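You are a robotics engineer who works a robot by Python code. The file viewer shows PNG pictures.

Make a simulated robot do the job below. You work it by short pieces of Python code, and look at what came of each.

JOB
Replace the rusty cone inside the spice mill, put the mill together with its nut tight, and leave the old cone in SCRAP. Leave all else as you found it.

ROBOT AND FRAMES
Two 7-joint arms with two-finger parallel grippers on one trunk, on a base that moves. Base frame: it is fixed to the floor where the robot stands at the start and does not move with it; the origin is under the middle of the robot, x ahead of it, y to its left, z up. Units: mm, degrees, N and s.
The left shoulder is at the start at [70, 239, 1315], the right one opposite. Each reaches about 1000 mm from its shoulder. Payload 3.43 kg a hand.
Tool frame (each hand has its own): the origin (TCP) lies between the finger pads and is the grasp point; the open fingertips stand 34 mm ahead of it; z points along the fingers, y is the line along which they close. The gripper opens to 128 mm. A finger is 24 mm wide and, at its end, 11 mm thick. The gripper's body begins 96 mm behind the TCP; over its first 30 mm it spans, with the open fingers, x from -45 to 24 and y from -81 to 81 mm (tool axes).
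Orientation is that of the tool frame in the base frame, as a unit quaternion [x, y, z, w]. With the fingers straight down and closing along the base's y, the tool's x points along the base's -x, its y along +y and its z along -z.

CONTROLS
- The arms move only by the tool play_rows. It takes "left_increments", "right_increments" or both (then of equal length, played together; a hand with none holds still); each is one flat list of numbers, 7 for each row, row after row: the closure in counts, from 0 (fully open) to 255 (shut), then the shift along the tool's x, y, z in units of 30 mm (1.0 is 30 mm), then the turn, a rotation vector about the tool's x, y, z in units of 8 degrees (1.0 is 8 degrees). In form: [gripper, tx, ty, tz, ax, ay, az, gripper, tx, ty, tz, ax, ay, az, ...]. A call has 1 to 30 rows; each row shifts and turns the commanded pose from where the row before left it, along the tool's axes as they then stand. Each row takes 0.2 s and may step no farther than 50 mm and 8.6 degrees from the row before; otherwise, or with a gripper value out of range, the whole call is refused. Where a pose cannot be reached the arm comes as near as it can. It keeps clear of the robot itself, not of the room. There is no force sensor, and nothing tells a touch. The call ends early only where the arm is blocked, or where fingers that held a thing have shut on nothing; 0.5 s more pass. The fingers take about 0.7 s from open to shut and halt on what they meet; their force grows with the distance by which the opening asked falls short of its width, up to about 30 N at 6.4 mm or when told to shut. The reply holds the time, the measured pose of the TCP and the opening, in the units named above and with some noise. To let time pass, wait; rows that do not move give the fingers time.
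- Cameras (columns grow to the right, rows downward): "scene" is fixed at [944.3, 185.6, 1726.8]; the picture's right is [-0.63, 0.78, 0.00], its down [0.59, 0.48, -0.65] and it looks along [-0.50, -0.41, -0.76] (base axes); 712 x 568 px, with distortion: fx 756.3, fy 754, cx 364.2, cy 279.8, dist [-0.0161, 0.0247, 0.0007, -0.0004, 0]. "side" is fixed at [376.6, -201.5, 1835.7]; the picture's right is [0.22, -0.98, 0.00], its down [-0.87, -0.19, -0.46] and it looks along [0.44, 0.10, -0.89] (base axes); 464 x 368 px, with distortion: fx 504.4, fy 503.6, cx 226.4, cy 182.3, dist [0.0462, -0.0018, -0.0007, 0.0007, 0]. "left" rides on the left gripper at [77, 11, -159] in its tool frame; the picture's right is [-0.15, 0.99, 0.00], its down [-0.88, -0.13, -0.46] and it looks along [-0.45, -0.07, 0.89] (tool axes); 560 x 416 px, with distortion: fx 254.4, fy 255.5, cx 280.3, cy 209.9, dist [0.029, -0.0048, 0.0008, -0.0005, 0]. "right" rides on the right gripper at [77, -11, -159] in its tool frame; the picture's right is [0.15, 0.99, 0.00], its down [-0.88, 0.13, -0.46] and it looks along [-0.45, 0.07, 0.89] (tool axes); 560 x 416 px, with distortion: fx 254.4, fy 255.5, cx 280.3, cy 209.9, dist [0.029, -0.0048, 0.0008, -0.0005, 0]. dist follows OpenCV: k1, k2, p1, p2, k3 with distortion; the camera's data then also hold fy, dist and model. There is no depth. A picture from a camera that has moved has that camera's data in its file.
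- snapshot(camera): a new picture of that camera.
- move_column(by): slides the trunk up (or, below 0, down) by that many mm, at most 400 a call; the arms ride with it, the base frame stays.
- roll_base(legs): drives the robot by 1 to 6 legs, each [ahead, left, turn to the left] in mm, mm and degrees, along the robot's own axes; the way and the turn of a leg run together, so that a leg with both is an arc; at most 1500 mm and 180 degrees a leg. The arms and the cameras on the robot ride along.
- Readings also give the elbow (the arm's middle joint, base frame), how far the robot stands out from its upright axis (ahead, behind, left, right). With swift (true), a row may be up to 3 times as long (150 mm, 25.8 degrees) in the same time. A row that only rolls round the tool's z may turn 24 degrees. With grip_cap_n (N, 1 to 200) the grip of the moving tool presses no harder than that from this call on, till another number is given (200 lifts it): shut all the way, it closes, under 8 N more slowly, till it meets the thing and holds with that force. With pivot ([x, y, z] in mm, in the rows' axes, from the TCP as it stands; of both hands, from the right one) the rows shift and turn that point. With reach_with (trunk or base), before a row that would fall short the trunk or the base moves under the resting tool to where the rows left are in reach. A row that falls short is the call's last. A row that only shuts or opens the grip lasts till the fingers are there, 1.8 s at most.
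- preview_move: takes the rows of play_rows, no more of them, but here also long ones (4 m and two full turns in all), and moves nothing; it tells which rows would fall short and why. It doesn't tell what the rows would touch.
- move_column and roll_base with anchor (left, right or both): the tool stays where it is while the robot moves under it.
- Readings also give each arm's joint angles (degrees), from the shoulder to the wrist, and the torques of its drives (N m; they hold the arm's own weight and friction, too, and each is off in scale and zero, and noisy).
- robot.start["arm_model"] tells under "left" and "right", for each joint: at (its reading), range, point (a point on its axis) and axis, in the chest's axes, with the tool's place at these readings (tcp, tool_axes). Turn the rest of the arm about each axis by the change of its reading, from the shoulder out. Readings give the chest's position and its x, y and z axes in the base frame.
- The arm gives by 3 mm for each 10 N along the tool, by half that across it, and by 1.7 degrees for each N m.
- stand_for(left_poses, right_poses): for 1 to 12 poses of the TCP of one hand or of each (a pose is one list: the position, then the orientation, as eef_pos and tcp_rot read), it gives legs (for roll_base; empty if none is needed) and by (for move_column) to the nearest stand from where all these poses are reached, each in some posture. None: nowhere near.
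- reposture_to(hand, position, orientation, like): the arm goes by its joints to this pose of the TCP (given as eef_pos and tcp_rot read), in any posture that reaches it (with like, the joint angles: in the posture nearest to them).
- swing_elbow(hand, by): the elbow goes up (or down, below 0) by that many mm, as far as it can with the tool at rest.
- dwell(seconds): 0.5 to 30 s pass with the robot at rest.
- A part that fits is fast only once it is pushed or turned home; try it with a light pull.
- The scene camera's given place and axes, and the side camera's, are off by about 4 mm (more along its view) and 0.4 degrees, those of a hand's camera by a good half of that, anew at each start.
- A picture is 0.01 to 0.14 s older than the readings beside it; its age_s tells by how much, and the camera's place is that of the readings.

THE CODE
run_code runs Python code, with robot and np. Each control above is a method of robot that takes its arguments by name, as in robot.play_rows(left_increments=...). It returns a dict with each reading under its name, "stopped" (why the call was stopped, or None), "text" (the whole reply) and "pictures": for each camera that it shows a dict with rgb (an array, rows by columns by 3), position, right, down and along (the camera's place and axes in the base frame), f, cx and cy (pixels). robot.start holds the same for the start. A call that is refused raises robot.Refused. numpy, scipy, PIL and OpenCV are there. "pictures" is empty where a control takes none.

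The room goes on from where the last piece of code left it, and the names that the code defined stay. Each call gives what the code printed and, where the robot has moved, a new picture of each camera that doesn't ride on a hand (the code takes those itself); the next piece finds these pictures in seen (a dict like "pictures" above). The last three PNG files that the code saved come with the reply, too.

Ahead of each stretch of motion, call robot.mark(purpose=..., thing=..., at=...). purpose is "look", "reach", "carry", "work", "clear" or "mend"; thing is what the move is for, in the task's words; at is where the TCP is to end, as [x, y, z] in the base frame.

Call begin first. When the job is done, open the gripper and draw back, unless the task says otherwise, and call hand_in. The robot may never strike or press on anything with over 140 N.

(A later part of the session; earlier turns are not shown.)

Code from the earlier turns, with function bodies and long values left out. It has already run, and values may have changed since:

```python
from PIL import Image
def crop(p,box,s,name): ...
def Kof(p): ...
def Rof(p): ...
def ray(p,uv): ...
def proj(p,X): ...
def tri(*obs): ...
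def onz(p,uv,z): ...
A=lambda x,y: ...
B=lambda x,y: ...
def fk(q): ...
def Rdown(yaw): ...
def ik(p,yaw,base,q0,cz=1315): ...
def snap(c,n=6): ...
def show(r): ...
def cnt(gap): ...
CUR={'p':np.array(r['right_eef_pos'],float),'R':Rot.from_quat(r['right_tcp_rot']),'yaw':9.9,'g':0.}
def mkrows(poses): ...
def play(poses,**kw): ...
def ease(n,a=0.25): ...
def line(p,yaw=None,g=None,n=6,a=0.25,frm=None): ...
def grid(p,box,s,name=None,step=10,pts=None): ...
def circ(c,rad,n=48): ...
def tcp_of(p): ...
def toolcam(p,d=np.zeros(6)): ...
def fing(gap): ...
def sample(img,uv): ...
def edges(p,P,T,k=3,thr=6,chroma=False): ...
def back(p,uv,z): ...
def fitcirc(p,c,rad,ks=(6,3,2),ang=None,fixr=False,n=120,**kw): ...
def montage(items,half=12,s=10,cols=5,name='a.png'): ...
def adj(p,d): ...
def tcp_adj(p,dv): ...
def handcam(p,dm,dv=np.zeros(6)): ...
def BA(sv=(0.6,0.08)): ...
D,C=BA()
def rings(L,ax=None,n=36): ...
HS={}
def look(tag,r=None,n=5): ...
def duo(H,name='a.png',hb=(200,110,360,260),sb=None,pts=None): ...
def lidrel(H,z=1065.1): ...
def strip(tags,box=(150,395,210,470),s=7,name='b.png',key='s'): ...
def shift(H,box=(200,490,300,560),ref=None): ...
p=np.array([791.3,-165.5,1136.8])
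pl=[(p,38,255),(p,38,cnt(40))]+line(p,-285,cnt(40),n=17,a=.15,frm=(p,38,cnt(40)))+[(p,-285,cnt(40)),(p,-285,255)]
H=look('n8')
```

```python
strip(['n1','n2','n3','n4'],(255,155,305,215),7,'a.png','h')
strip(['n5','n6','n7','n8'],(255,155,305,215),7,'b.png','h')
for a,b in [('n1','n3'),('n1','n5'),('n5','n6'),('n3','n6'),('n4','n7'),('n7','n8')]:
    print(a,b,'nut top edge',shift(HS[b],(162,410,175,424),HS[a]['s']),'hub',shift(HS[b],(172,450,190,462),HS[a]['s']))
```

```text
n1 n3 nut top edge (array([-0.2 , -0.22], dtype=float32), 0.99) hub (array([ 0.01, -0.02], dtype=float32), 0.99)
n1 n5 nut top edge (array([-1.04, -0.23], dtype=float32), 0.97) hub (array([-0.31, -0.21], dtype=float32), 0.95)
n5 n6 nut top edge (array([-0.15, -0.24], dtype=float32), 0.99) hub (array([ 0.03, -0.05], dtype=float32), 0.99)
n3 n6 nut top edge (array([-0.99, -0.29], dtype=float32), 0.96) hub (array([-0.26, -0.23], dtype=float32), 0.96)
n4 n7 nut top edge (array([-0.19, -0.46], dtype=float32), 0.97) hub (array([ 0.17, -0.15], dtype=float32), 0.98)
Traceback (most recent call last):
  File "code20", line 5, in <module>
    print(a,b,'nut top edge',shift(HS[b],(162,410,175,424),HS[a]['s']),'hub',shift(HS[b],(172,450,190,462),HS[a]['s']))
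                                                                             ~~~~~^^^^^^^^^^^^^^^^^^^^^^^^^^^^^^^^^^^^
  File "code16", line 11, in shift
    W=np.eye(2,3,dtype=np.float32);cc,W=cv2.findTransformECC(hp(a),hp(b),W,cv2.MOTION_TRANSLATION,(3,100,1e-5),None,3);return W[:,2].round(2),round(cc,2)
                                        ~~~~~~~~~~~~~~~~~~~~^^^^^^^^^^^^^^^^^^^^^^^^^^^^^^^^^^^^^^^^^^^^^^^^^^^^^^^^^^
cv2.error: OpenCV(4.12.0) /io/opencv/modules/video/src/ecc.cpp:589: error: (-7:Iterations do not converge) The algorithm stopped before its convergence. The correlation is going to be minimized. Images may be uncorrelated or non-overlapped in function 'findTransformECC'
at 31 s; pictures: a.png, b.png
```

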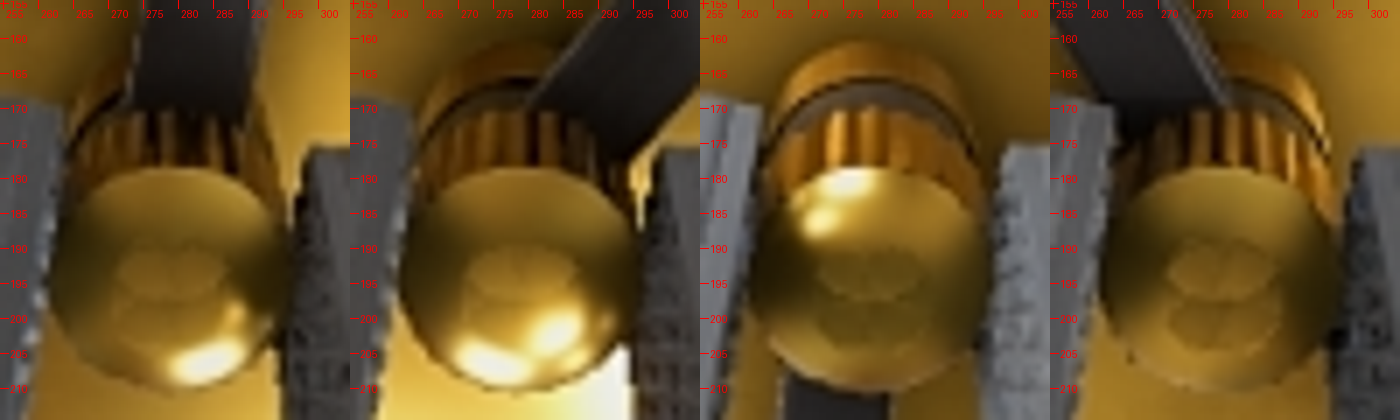

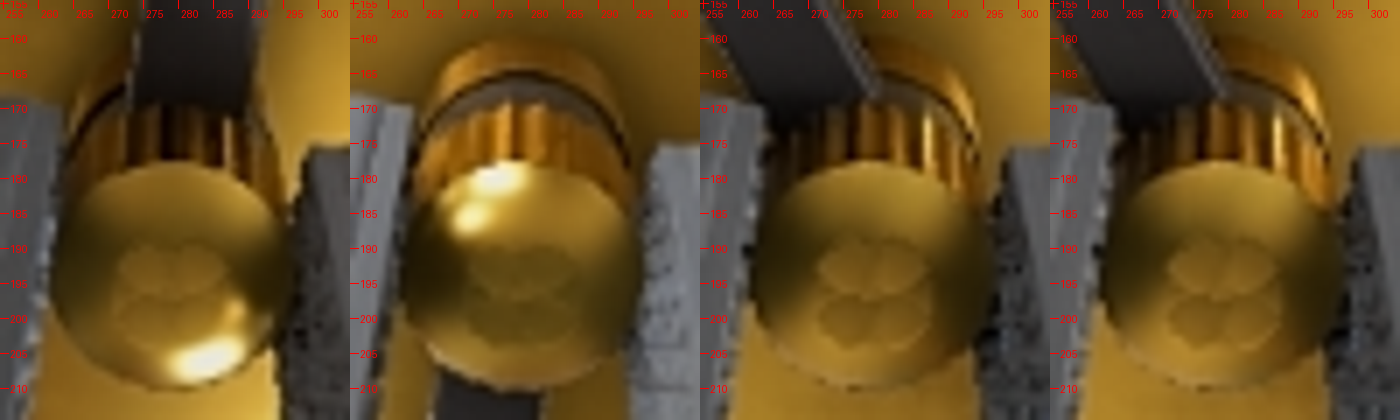

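```python
def regrip(z,y0,y1):
    p=np.array([CUR['p'][0],CUR['p'][1],z]);n=int(np.ceil(abs(y1-y0)/19.5))
    return play([((p+CUR['p'])/2,y0,255),(p,y0,255),(p,y0,cnt(40))]+line(p,y1,cnt(40),n=n,a=.15,frm=(p,y0,cnt(40)))+[(p,y1,cnt(40)),(p,y1,255)])
regrip(1137,38,-285)
H=look('n9');lidrel(H);print(shift(H))
r=play(line(CUR['p']+[0,0,3.8],38,n=18,a=.15))
H=look('n10');duo(H,'a.png');lidrel(H);print(shift(H))
strip(['n7','n9','n10'])
```

```text
cmd [ 791.3 -165.5 1137. ] -285
t 37.1 pos [791.5, -164.4, 1136.6] yaw 75.14 z [-2.8e-03  4.0e-04 -1.0e+00] gap 25.3 stopped None
   q [103.4, 46.0, -101.4, 92.0, -80.9, 87.9, 159.8] tau [28.49, -2.55, 8.45, -1.92, 0.05, 0.29, 0.1] chest [102.8, 29.2, 1314.0]
n9 camTCP [ 792.2 -164.8 1136.2] err [ 0.9  0.7 -0.8] read err [ 0.2  1.1 -0.4] tilt [-0.0031  0.0018] yaw 75.06
  lid [ 792.37 -164.38 1065.1 ] 54.02 56 0.26 rel [  0.14   0.4  -71.11]
(array([-0.18, -0.45], dtype=float32), 0.9)
cmd [ 791.3 -165.5 1140.8] 38.0
t 41.2 pos [791.9, -166.1, 1137.1] yaw 38.43 z [-7.0e-04  1.9e-03 -1.0e+00] gap 25.3 stopped None
   q [97.2, 46.6, -91.2, 92.3, -85.1, 93.6, -162.7] tau [32.95, -1.8, 11.12, -1.62, 0.05, 0.18, 0.09] chest [103.7, 29.9, 1312.2]
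n10 camTCP [ 792.6 -166.  1136.6] err [ 1.3 -0.5 -4.2] read err [ 0.6 -0.6 -3.7] tilt [0.0007 0.0002] yaw 38.35
  lid [ 792.82 -166.31 1065.1 ] 53.64 56 0.26 rel [  0.25  -0.34 -71.55]
(array([-0.45, -0.41], dtype=float32), 0.88)
at 41 s; pictures: scene, side, a.png, b.png
```

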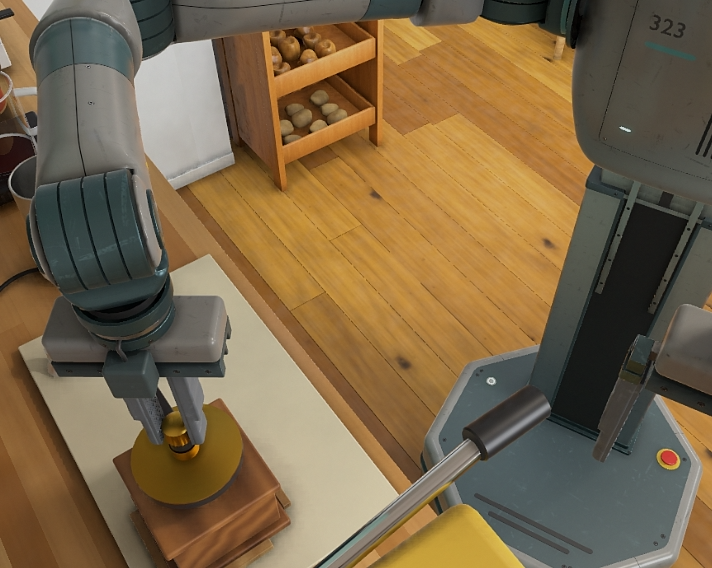

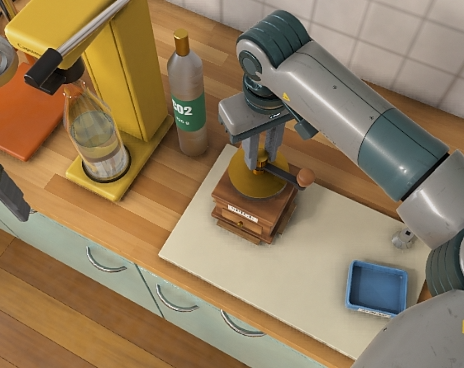

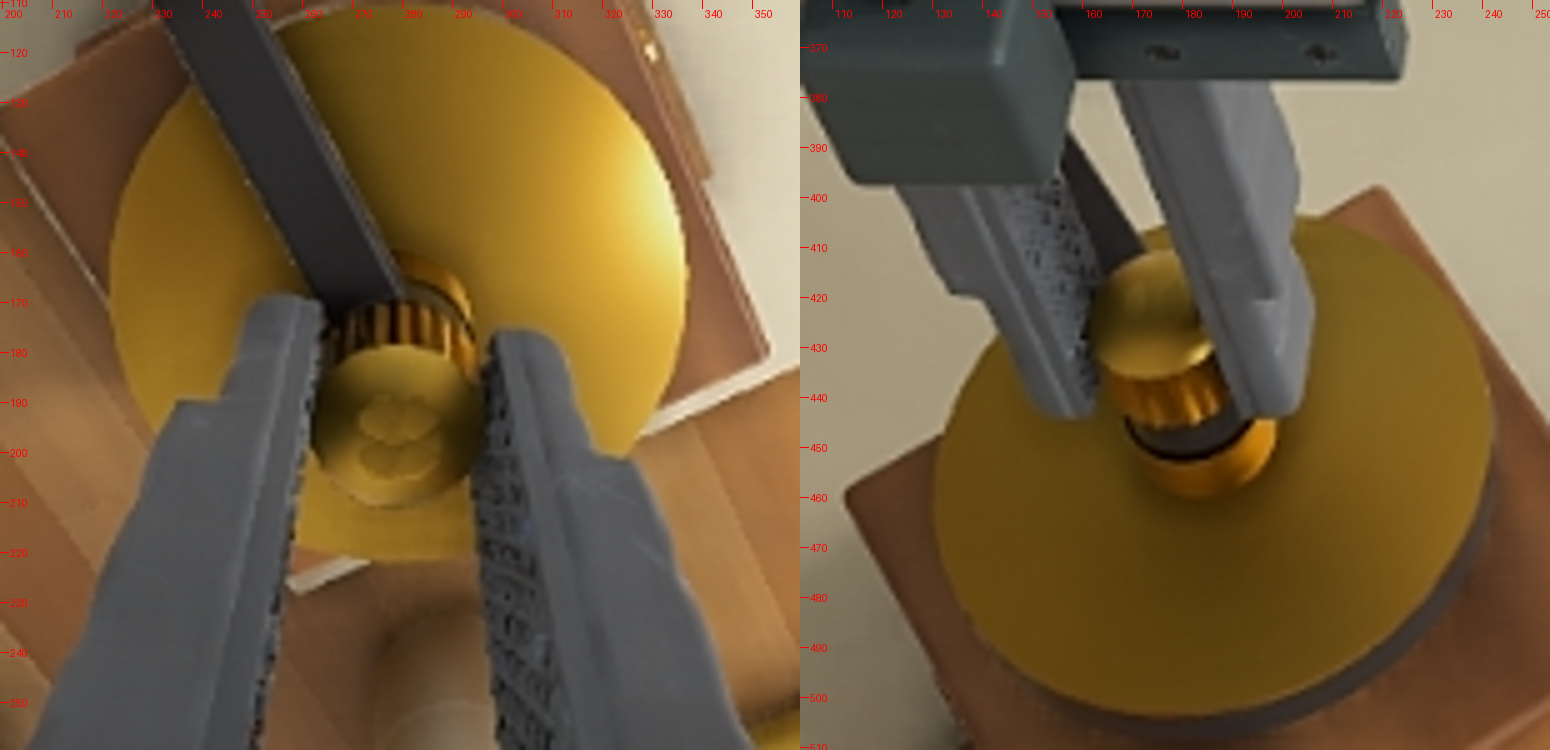

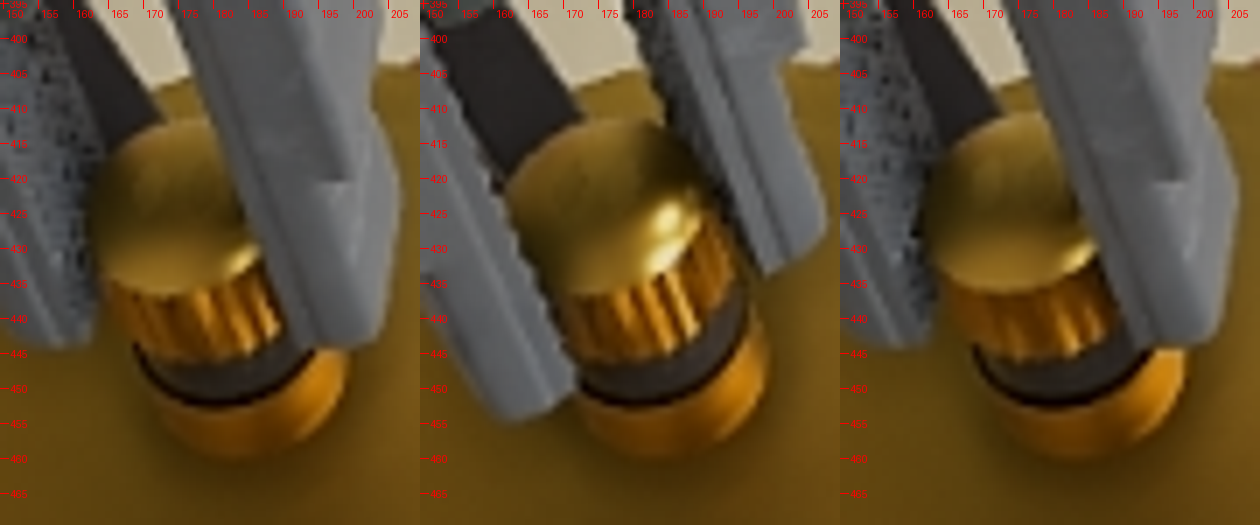

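```python
regrip(1137.8,38,-285)
H=look('n11');lidrel(H);print(shift(H))
r=play(line(CUR['p']+[0,0,3.5],38,n=18,a=.15))
H=look('n12');duo(H,'a.png');lidrel(H);print(shift(H))
strip(['n10','n11','n12'])
```

```text
cmd [ 791.3 -165.5 1137.8] -285
t 46.5 pos [791.7, -166.3, 1137.5] yaw 75.05 z [ 0.  0. -1.] gap 25.8 stopped None
   q [103.5, 46.2, -101.4, 92.2, -80.9, 87.8, 159.8] tau [26.84, -2.25, 7.57, -1.55, 0.3, 0.25, 0.21] chest [103.1, 29.0, 1315.0]
n11 camTCP [ 791.9 -166.5 1136. ] err [ 0.6 -1.  -1.8] read err [ 0.4 -0.8 -0.3] tilt [-0.0003  0.0014] yaw 75.13
  lid [ 792.13 -166.6  1065.1 ] 53.59 60 0.23 rel [ 2.60e-01 -6.00e-02 -7.09e+01]
(array([-0.36, -0.44], dtype=float32), 0.89)
cmd [ 791.3 -165.5 1141.3] 38.0
t 50.6 pos [791.4, -165.5, 1137.4] yaw 38.39 z [ 0.  0. -1.] gap 25.8 stopped None
   q [96.4, 46.7, -90.1, 92.4, -85.7, 94.1, -162.6] tau [30.12, -0.59, 10.24, -2.49, -0.32, 0.26, 0.07] chest [103.4, 29.1, 1315.2]
n12 camTCP [ 791.5 -164.7 1138. ] err [ 0.2  0.8 -3.3] read err [ 0.1  0.  -3.9] tilt [0.0002 0.0006] yaw 38.31
  lid [ 792.55 -164.19 1065.1 ] 53.97 45 0.22 rel [  1.03   0.54 -72.94]
(array([ 0.01, -0.54], dtype=float32), 0.89)
at 51 s; pictures: scene, side, a.png, b.png
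```

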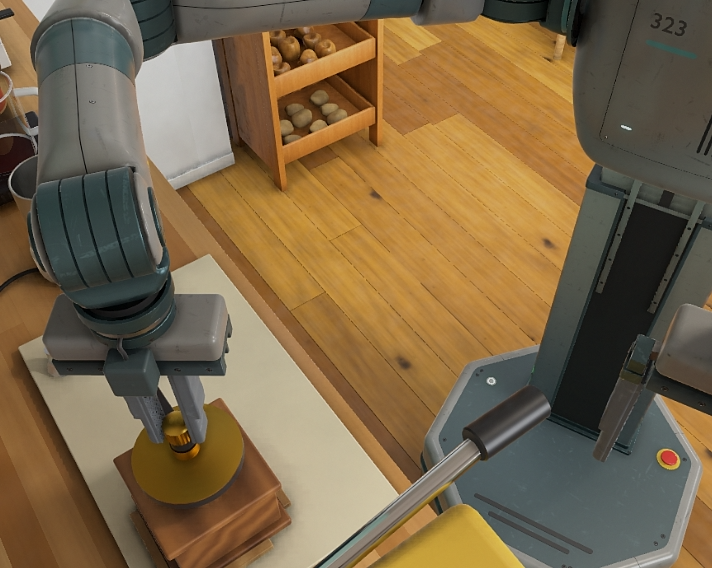

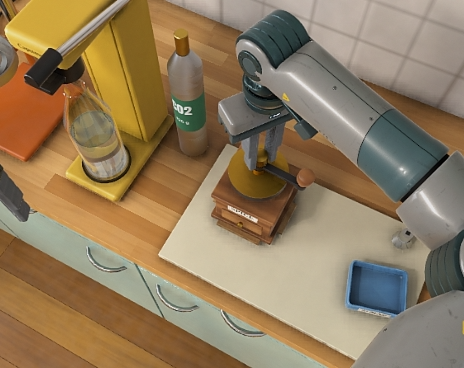

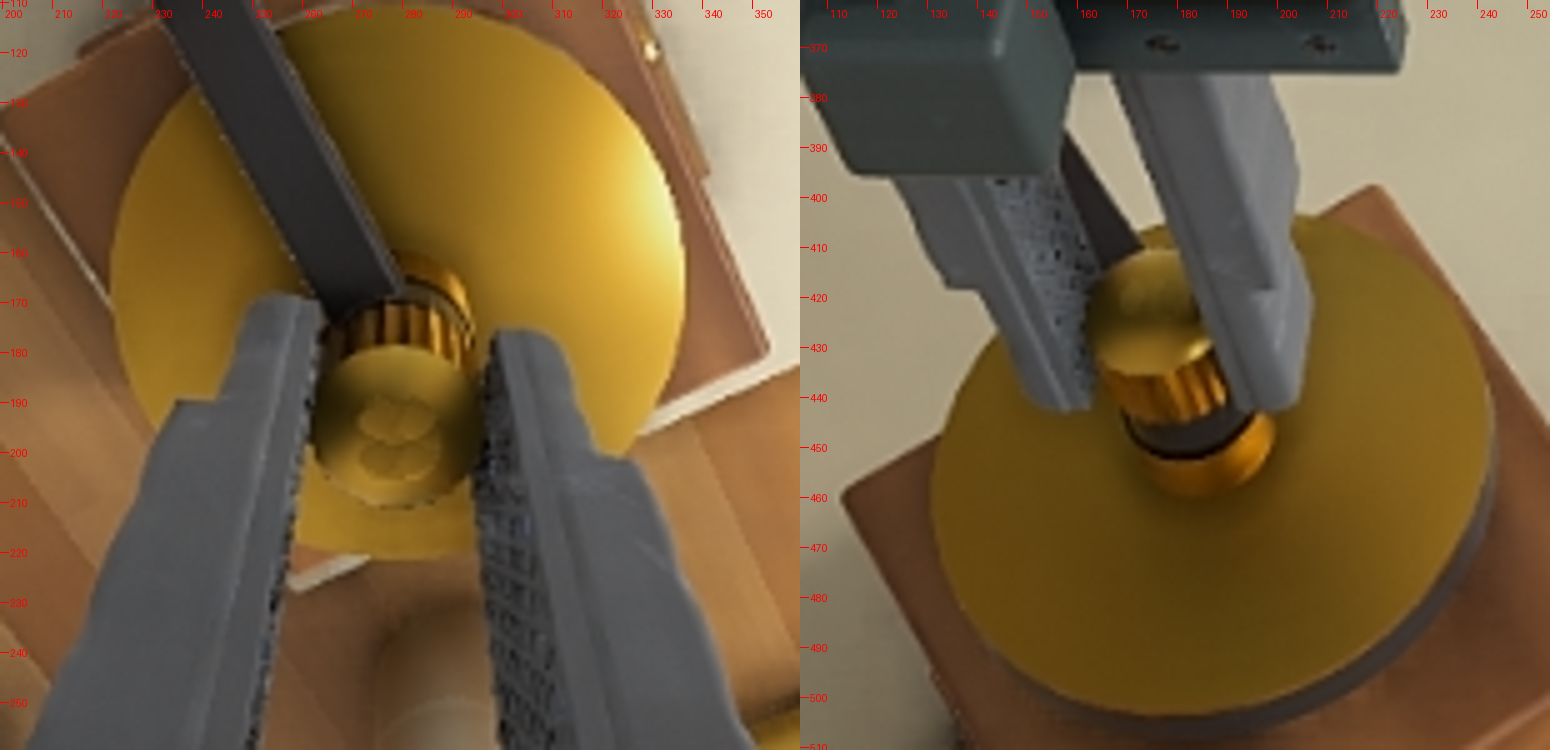

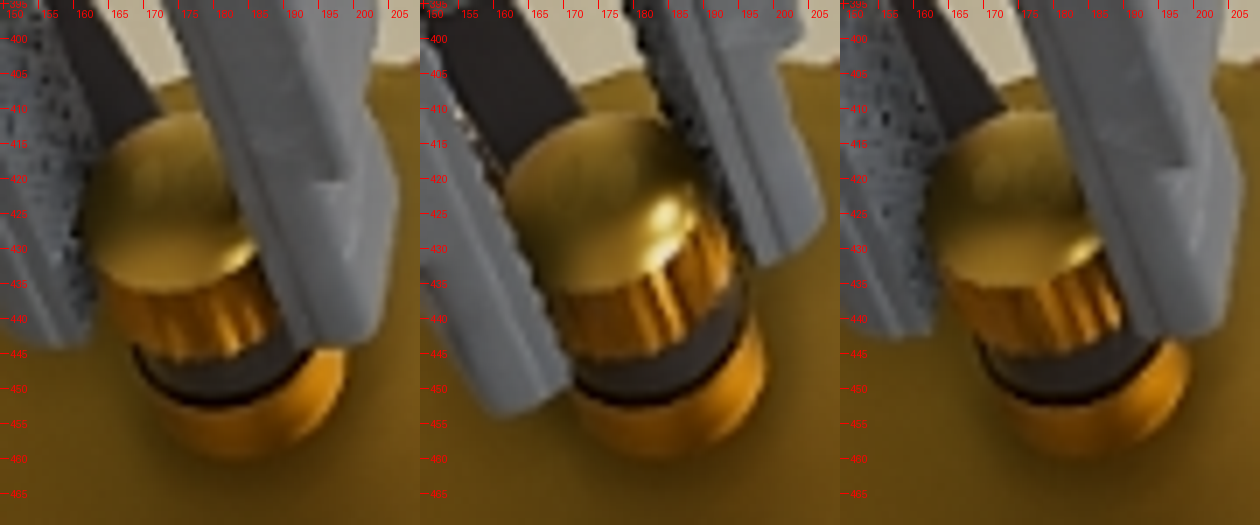

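```python
regrip(1138.8,38,-285)
H=look('n13');lidrel(H);print(shift(H))
r=play(line(CUR['p']+[0,0,3.8],38,n=18,a=.15))
H=look('n14');duo(H,'a.png');lidrel(H);print(shift(H))
strip(['n12','n13','n14'])
```

```text
cmd [ 791.3 -165.5 1138.8] -285
t 56.5 pos [791.1, -165.1, 1137.6] yaw 75.46 z [-9.0e-04  4.4e-03 -1.0e+00] gap 26.0 stopped None
   q [103.1, 46.2, -100.9, 92.2, -81.0, 88.1, 159.5] tau [26.81, -3.12, 8.12, -2.6, -0.28, -0.19, 0.14] chest [102.7, 29.0, 1315.3]
n13 camTCP [ 790.4 -165.8 1138. ] err [-0.9 -0.3 -0.8] read err [-0.2  0.4 -1.2] tilt [-0.0003  0.0032] yaw 75.4
  lid [ 790.93 -164.45 1065.1 ] 54.05 63 0.22 rel [  0.51   1.35 -72.95]
(array([ 0.02, -0.58], dtype=float32), 0.88)
cmd [ 791.3 -165.5 1142.6] 38.0
t 60.5 pos [790.6, -165.2, 1139.7] yaw 38.54 z [-0.0012 -0.0025 -1.    ] gap 26.0 stopped None
   q [96.1, 46.5, -89.5, 92.1, -85.8, 94.7, -162.9] tau [27.38, -0.83, 8.45, -1.45, -0.2, -0.09, 0.12] chest [102.9, 28.9, 1315.0]
n14 camTCP [ 792.1 -165.4 1139.6] err [ 0.8  0.1 -3. ] read err [-0.7  0.3 -2.9] tilt [-0.0012 -0.0017] yaw 38.6
  lid [ 792.74 -165.07 1065.1 ] 53.79 56 0.25 rel [  0.62   0.37 -74.54]
(array([-0.06, -0.46], dtype=float32), 0.9)
at 61 s; pictures: scene, side, a.png, b.png
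```

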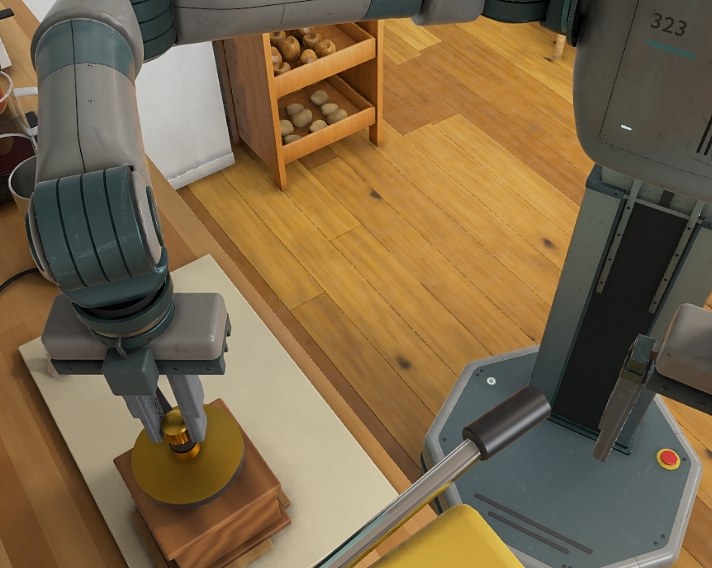

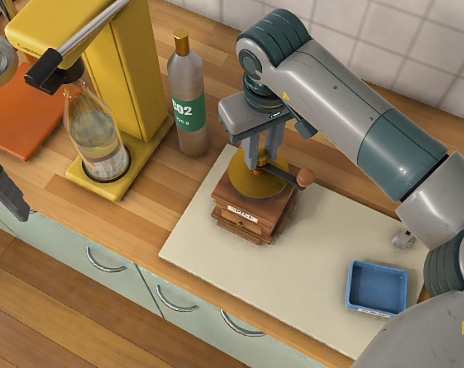

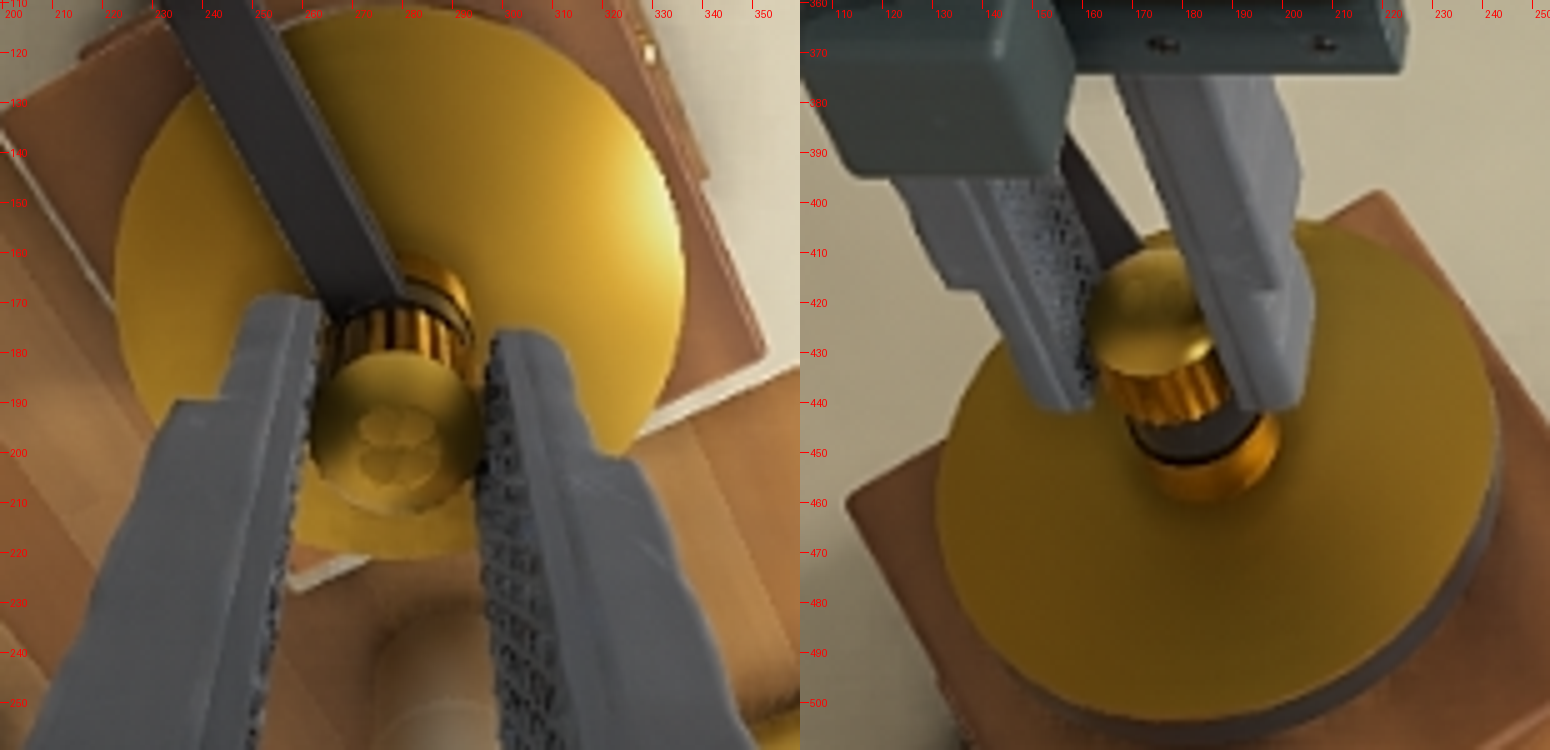

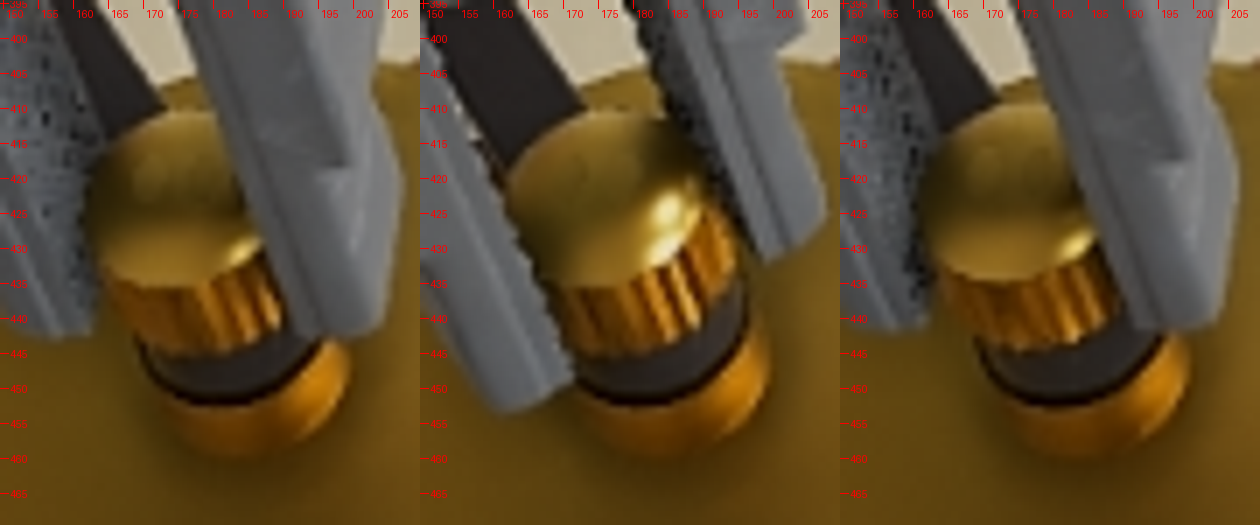

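```python
robot.mark(purpose='carry',thing='nut of the spice mill',at=[680,-110,965])
r=play(line(CUR['p']+[0,0,6],n=3,a=.3))
H=look('n15');lidrel(H);sh=shift(H);print(sh)
if abs(sh[0][1]+0.46)<0.35 and r['right_joint torques'][0]<32:
    r=play(line(CUR['p']+[0,0,26],n=4,a=.3))
    H=look('n16');lidrel(H);print(shift(H))
duo(H,'a.png')
```

```text
cmd [ 791.3 -165.5 1148.6] 38.0
t 61.5 pos [791.7, -165.4, 1146.5] yaw 38.54 z [-0.0012 -0.0025 -1.    ] gap 27.2 stopped None
   q [97.3, 46.4, -90.4, 91.8, -84.9, 94.6, -163.0] tau [27.95, -2.1, 8.55, -1.59, 0.03, 0.11, 0.1] chest [103.0, 29.0, 1315.1]
n15 camTCP [ 791.8 -164.3 1145.9] err [ 0.5  1.2 -2.7] read err [ 0.4  0.1 -2.1] tilt [-0.0016  0.0009] yaw 38.55
  lid [ 792.37 -163.88 1065.1 ] 54.1 53 0.24 rel [  0.56   0.38 -80.77]
(array([-0.11, -0.48], dtype=float32), 0.89)
cmd [ 791.3 -165.5 1174.6] 38.0
t 63.0 pos [790.1, -163.9, 1172.1] yaw 38.54 z [-0.0012 -0.0025 -1.    ] gap 26.0 stopped None
   q [99.2, 46.1, -89.4, 91.2, -83.6, 97.0, -163.1] tau [28.38, -1.65, 8.63, -1.57, 0.13, 0.12, 0.21] chest [103.2, 28.9, 1315.1]
n16 camTCP [ 791.3 -165.4 1172.7] err [-0.   0.1 -1.9] read err [-1.2  1.6 -2.5] tilt [-0.0006 -0.0023] yaw 38.56
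  lid [ 793.3  -165.24 1065.1 ] 54.29 44 0.16 rel [   2.03    0.13 -107.64]
(array([-0.35, -0.3 ], dtype=float32), 0.9)
at 63 s; pictures: scene, side, a.png
```

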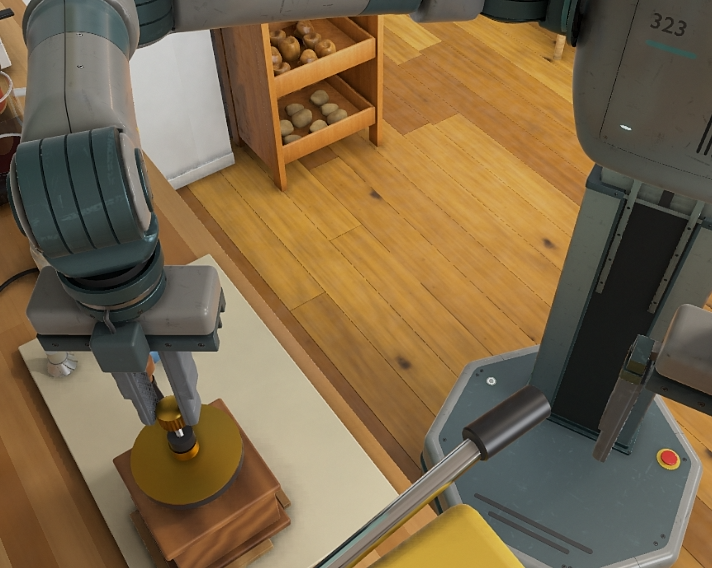

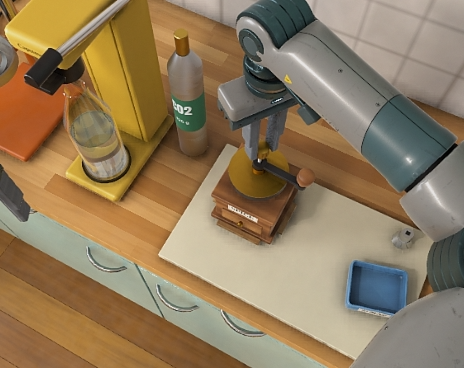

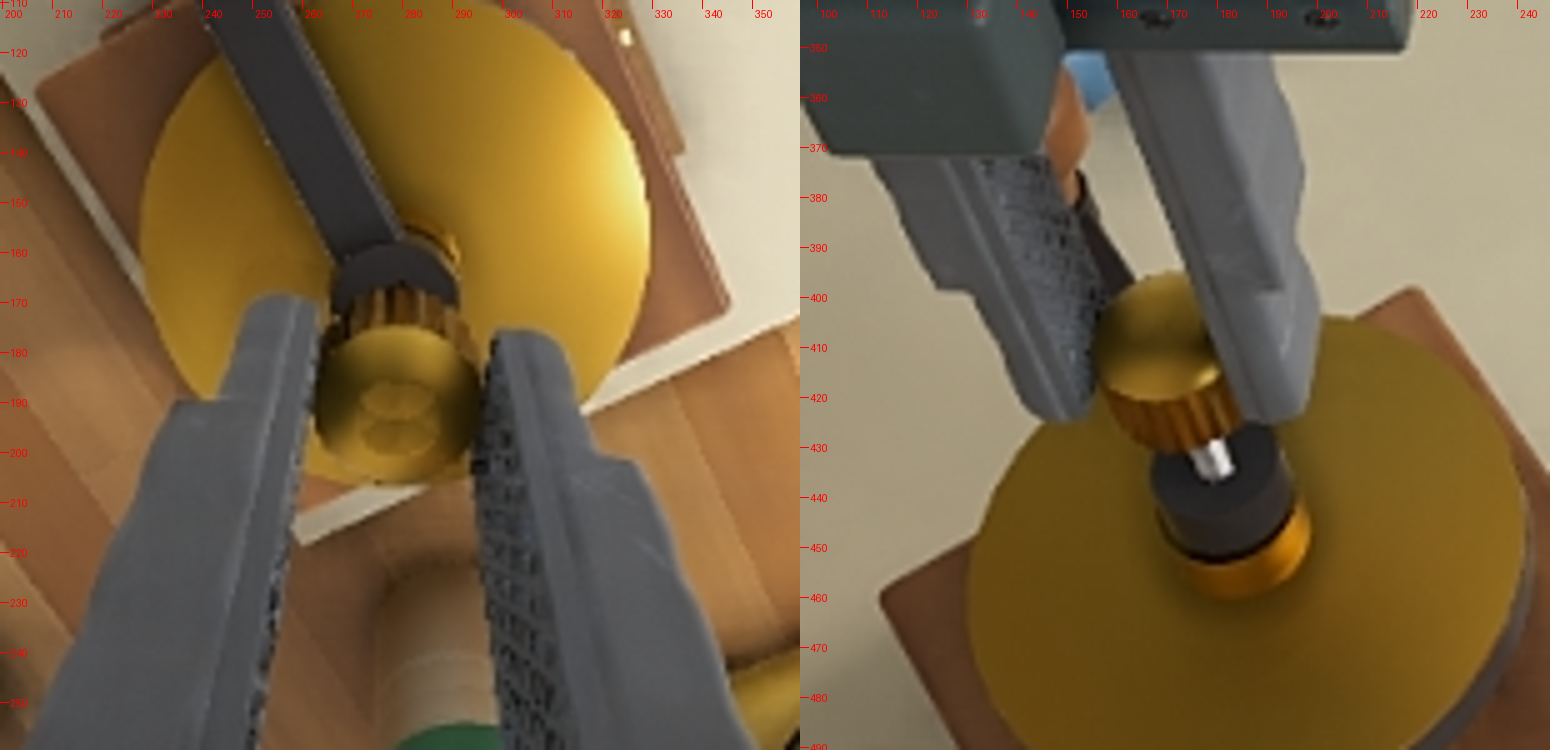

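```python
strip(['n14','n15','n16'],(250,150,305,220),8,'a.png','h')
strip(['n14','n15','n16'],(145,385,205,465),8,'b.png','s')
H=HS['n16']
sdn=adj(snap('side'),D['sd']);lf=snap('left')
o=Image.new('RGB',(1400,700));o.paste(grid(sdn,(235,130,285,180),14,step=5),(0,0));o.paste(grid(lf,(0,250,70,320),10,step=5),(700,0));o.save('c.png')
```

```text
at 63 s; pictures: a.png, b.png, c.png
```

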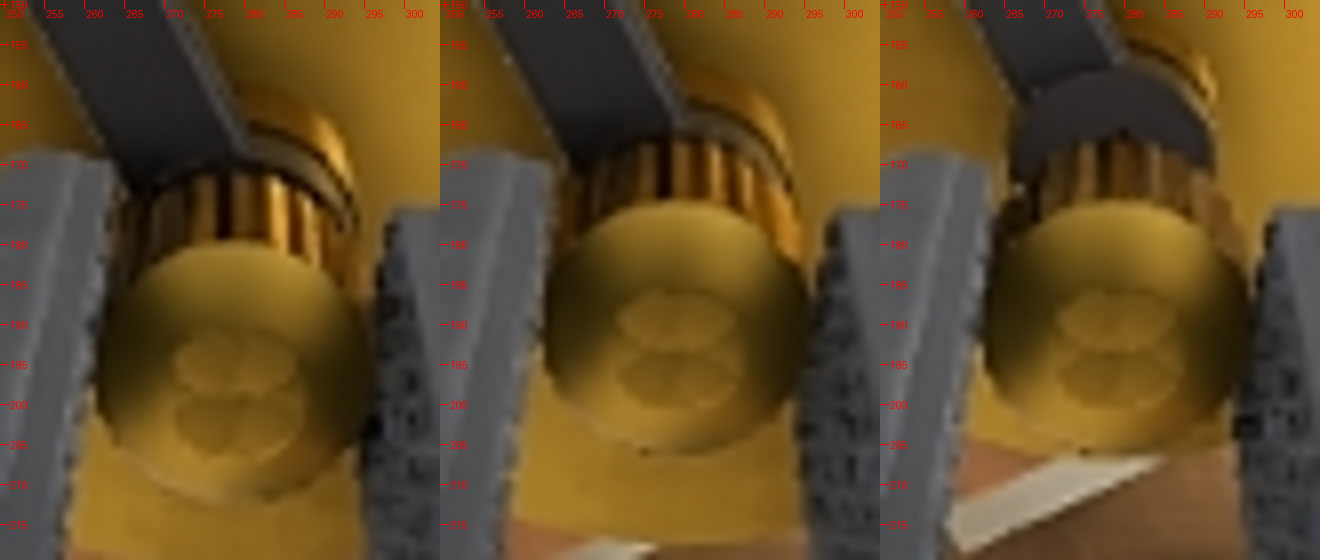

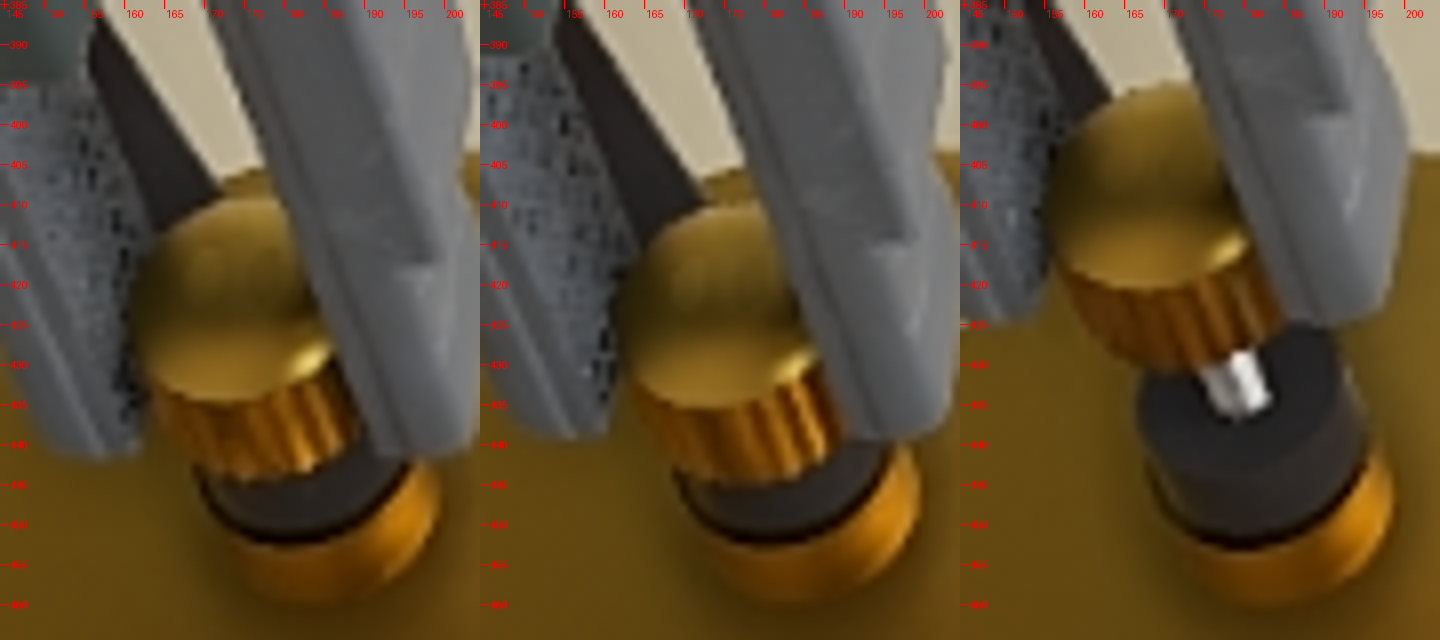

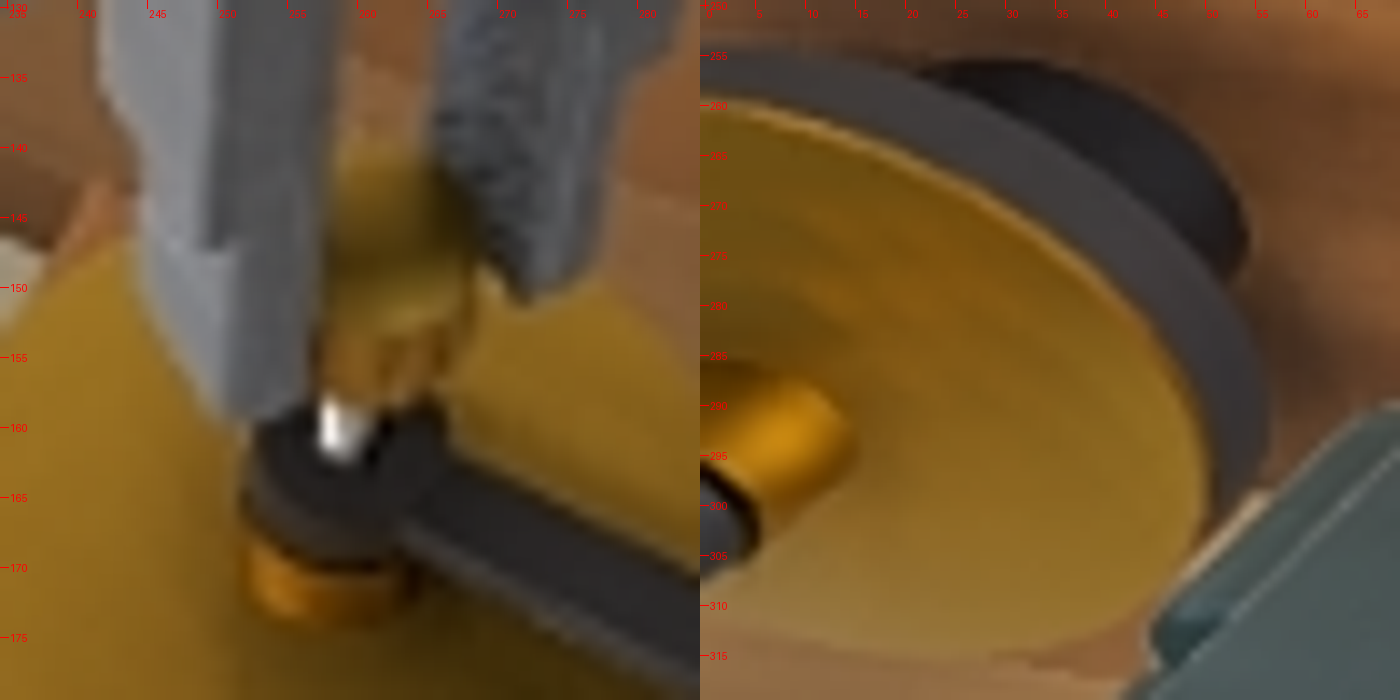

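```python
def trings(H,L,off=(0,0),n=36):
    P=np.vstack([circ([off[0],off[1],z],r_,n) for z,r_ in L]);return P@H['R'].T+H['t']
H=HS['n16']
duo(H,'a.png',hb=(245,150,315,220),sb=(140,380,210,450),pts=trings(H,[(25.5,13),(43.5,13)]))
H=HS['n1']
duo(H,'b.png',hb=(245,150,315,220),sb=(140,395,210,465),pts=trings(H,[(19,13),(37,13)]))
th=np.arctan2(*(D['bFL']+D['bFR']-D['bNL']-D['bNR'])[1::-1]);print(np.degrees(th), np.degrees(np.arctan2(*(D['mNL']+D['mFL']-D['mNR']-D['mFR'])[1::-1]))-90)
def uv2(u,v): return np.array([u*np.cos(th)-v*np.sin(th),u*np.sin(th)+v*np.cos(th)])
print(uv2(675,90),uv2(825,-110),uv2(695,-75))
```

```text
-15.260282951220827 -15.361186600764896
[674.88796123 -90.83633513] [ 766.95810411 -323.26500977] [ 650.75404355 -255.28253916]
at 63 s; pictures: a.png, b.png
```

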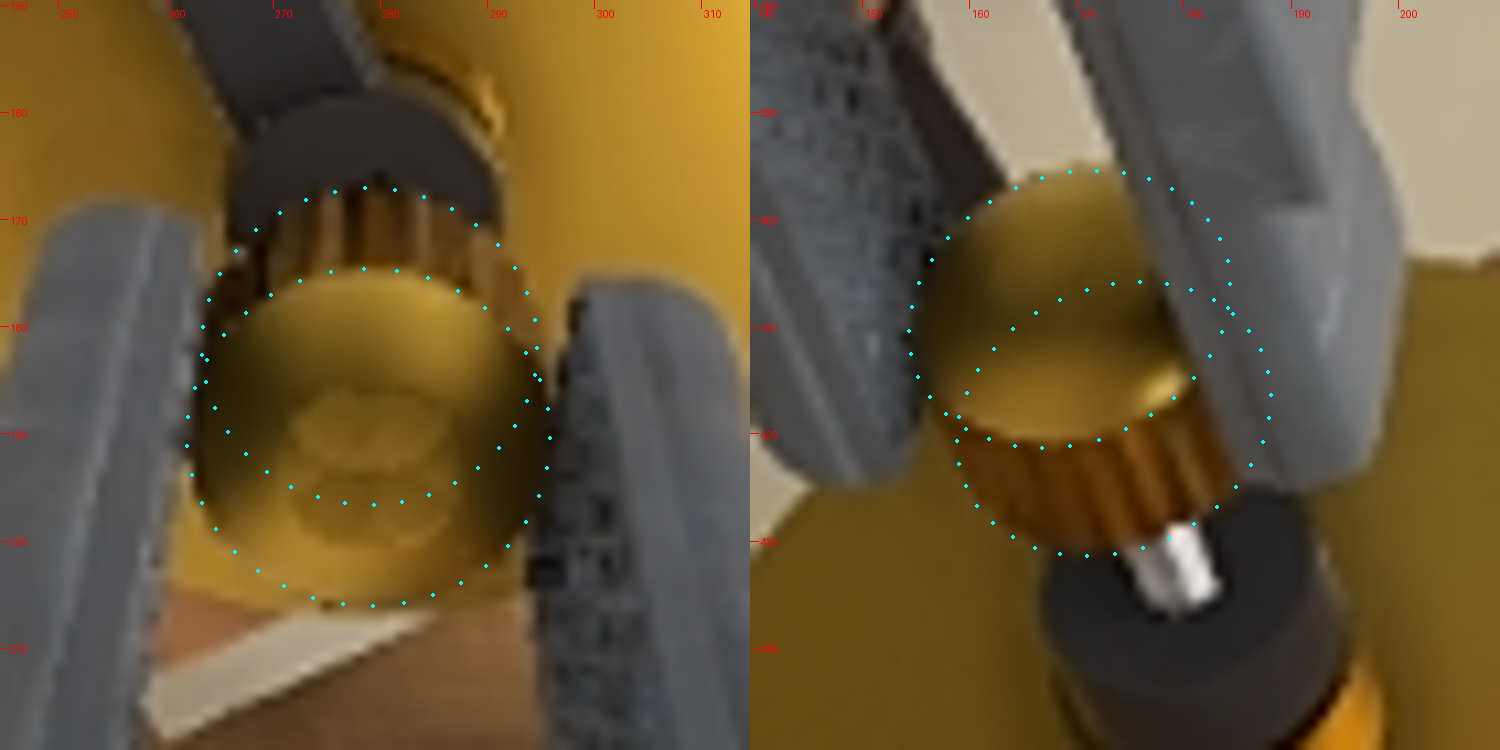

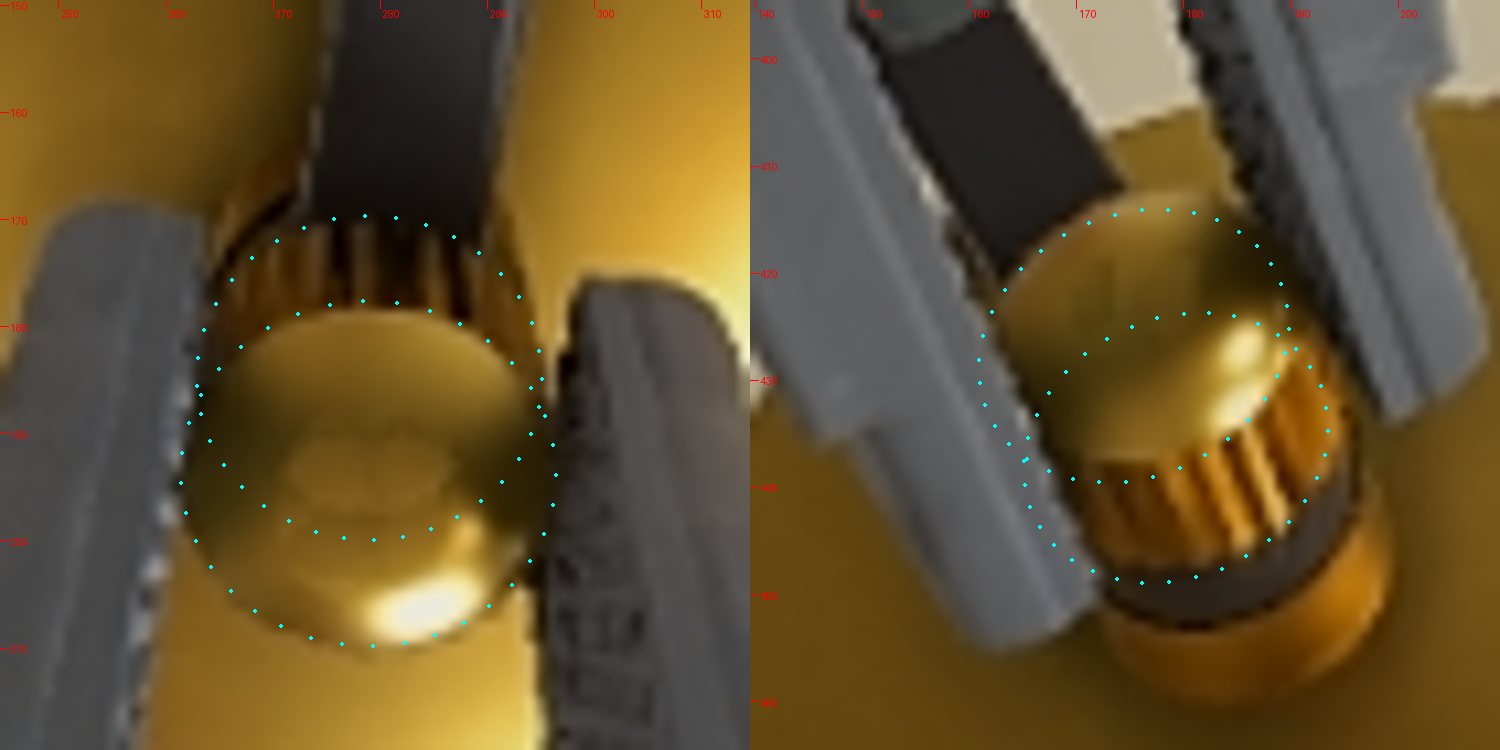

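```python
def path(pts,yaw=None,g=None,n=12,rad=40,a=.3,yw=(0,1),gat=0,frm=None):
    p0,y0,g0=frm if frm is not None else (CUR['p'],CUR['yaw'],CUR['g'])
    yaw=y0 if yaw is None else yaw;g=g0 if g is None else g
    W=[np.array(p0,float)]+[np.array(p,float) for p in pts];Q=[W[0]]
    for i in range(1,len(W)-1):
        rd=rad[i-1] if hasattr(rad,'__len__') else rad
        d0=W[i-1]-W[i];d1=W[i+1]-W[i];l0,l1=np.linalg.norm(d0),np.linalg.norm(d1)
        a0=W[i]+d0/l0*min(rd,l0*(.5 if i>1 else .95));a1=W[i]+d1/l1*min(rd,l1*(.5 if i<len(W)-2 else .95))
        Q+=[(1-t)**2*a0+2*t*(1-t)*W[i]+t*t*a1 for t in np.linspace(0,1,20)]
    Q=np.array(Q+[W[-1]]);s=np.r_[0,np.cumsum(np.linalg.norm(np.diff(Q,axis=0),axis=1))];s/=s[-1];out=[]
    for i,u in enumerate(ease(n,a)):
        t=(i+1)/n;out.append((np.array([np.interp(u,s,Q[:,k]) for k in range(3)]),y0+(yaw-y0)*np.clip((t-yw[0])/(yw[1]-yw[0]),0,1),g if t>gat else g0))
    return out
def chk(pl,v=False):
    R_=np.array(mkrows(pl)).reshape(-1,7);print(len(pl),'rows; max step',(np.linalg.norm(R_[:,1:4],axis=1)*30).max().round(1),(np.linalg.norm(R_[:,4:],axis=1)*8).max().round(1))
    if v:
        for p,y,g in pl:print(np.round(p),round(y),round(g))
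NUT=np.array([675,-91.])
pl=path([[*NUT,1165],[*NUT,975]],-15,n=14,rad=75,yw=(0,.7));chk(pl,True)
r=play(pl)
H=look('p0');duo(H,'a.png',pts=trings(H,[(25.5,13),(43.5,13)]))
```

```text
14 rows; max step 30.8 5.4
[ 788. -164. 1174.] 33 255
[ 779. -158. 1174.] 27 255
[ 764. -148. 1172.] 22 255
[ 742. -134. 1171.] 16 255
[ 716. -118. 1166.] 11 255
[ 694. -103. 1151.] 6 255
[ 680.  -94. 1126.] 0 255
[ 675.  -91. 1095.] -5 255
[ 675.  -91. 1065.] -11 255
[ 675.  -91. 1034.] -15 255
[ 675.  -91. 1008.] -15 255
[675. -91. 990.] -15 255
[675. -91. 979.] -15 255
[675. -91. 975.] -15 255
cmd [675. -91. 975.] -15.0
t 66.1 pos [673.9, -91.8, 972.5] yaw -14.59 z [ 3.e-04  2.e-03 -1.e+00] gap 26.0 stopped None
   q [84.3, 44.4, -98.9, 112.9, -99.1, 79.6, -85.8] tau [25.24, 1.08, 7.94, 0.46, 0.04, -0.08, 0.13] chest [102.7, 29.1, 1314.9]
p0 camTCP [675.1 -91.4 972.7] err [ 0.1 -0.4 -2.3] read err [-1.1 -0.8 -2.5] tilt [-0.0011  0.0024] yaw -14.62
at 66 s; pictures: scene, side, a.png
```

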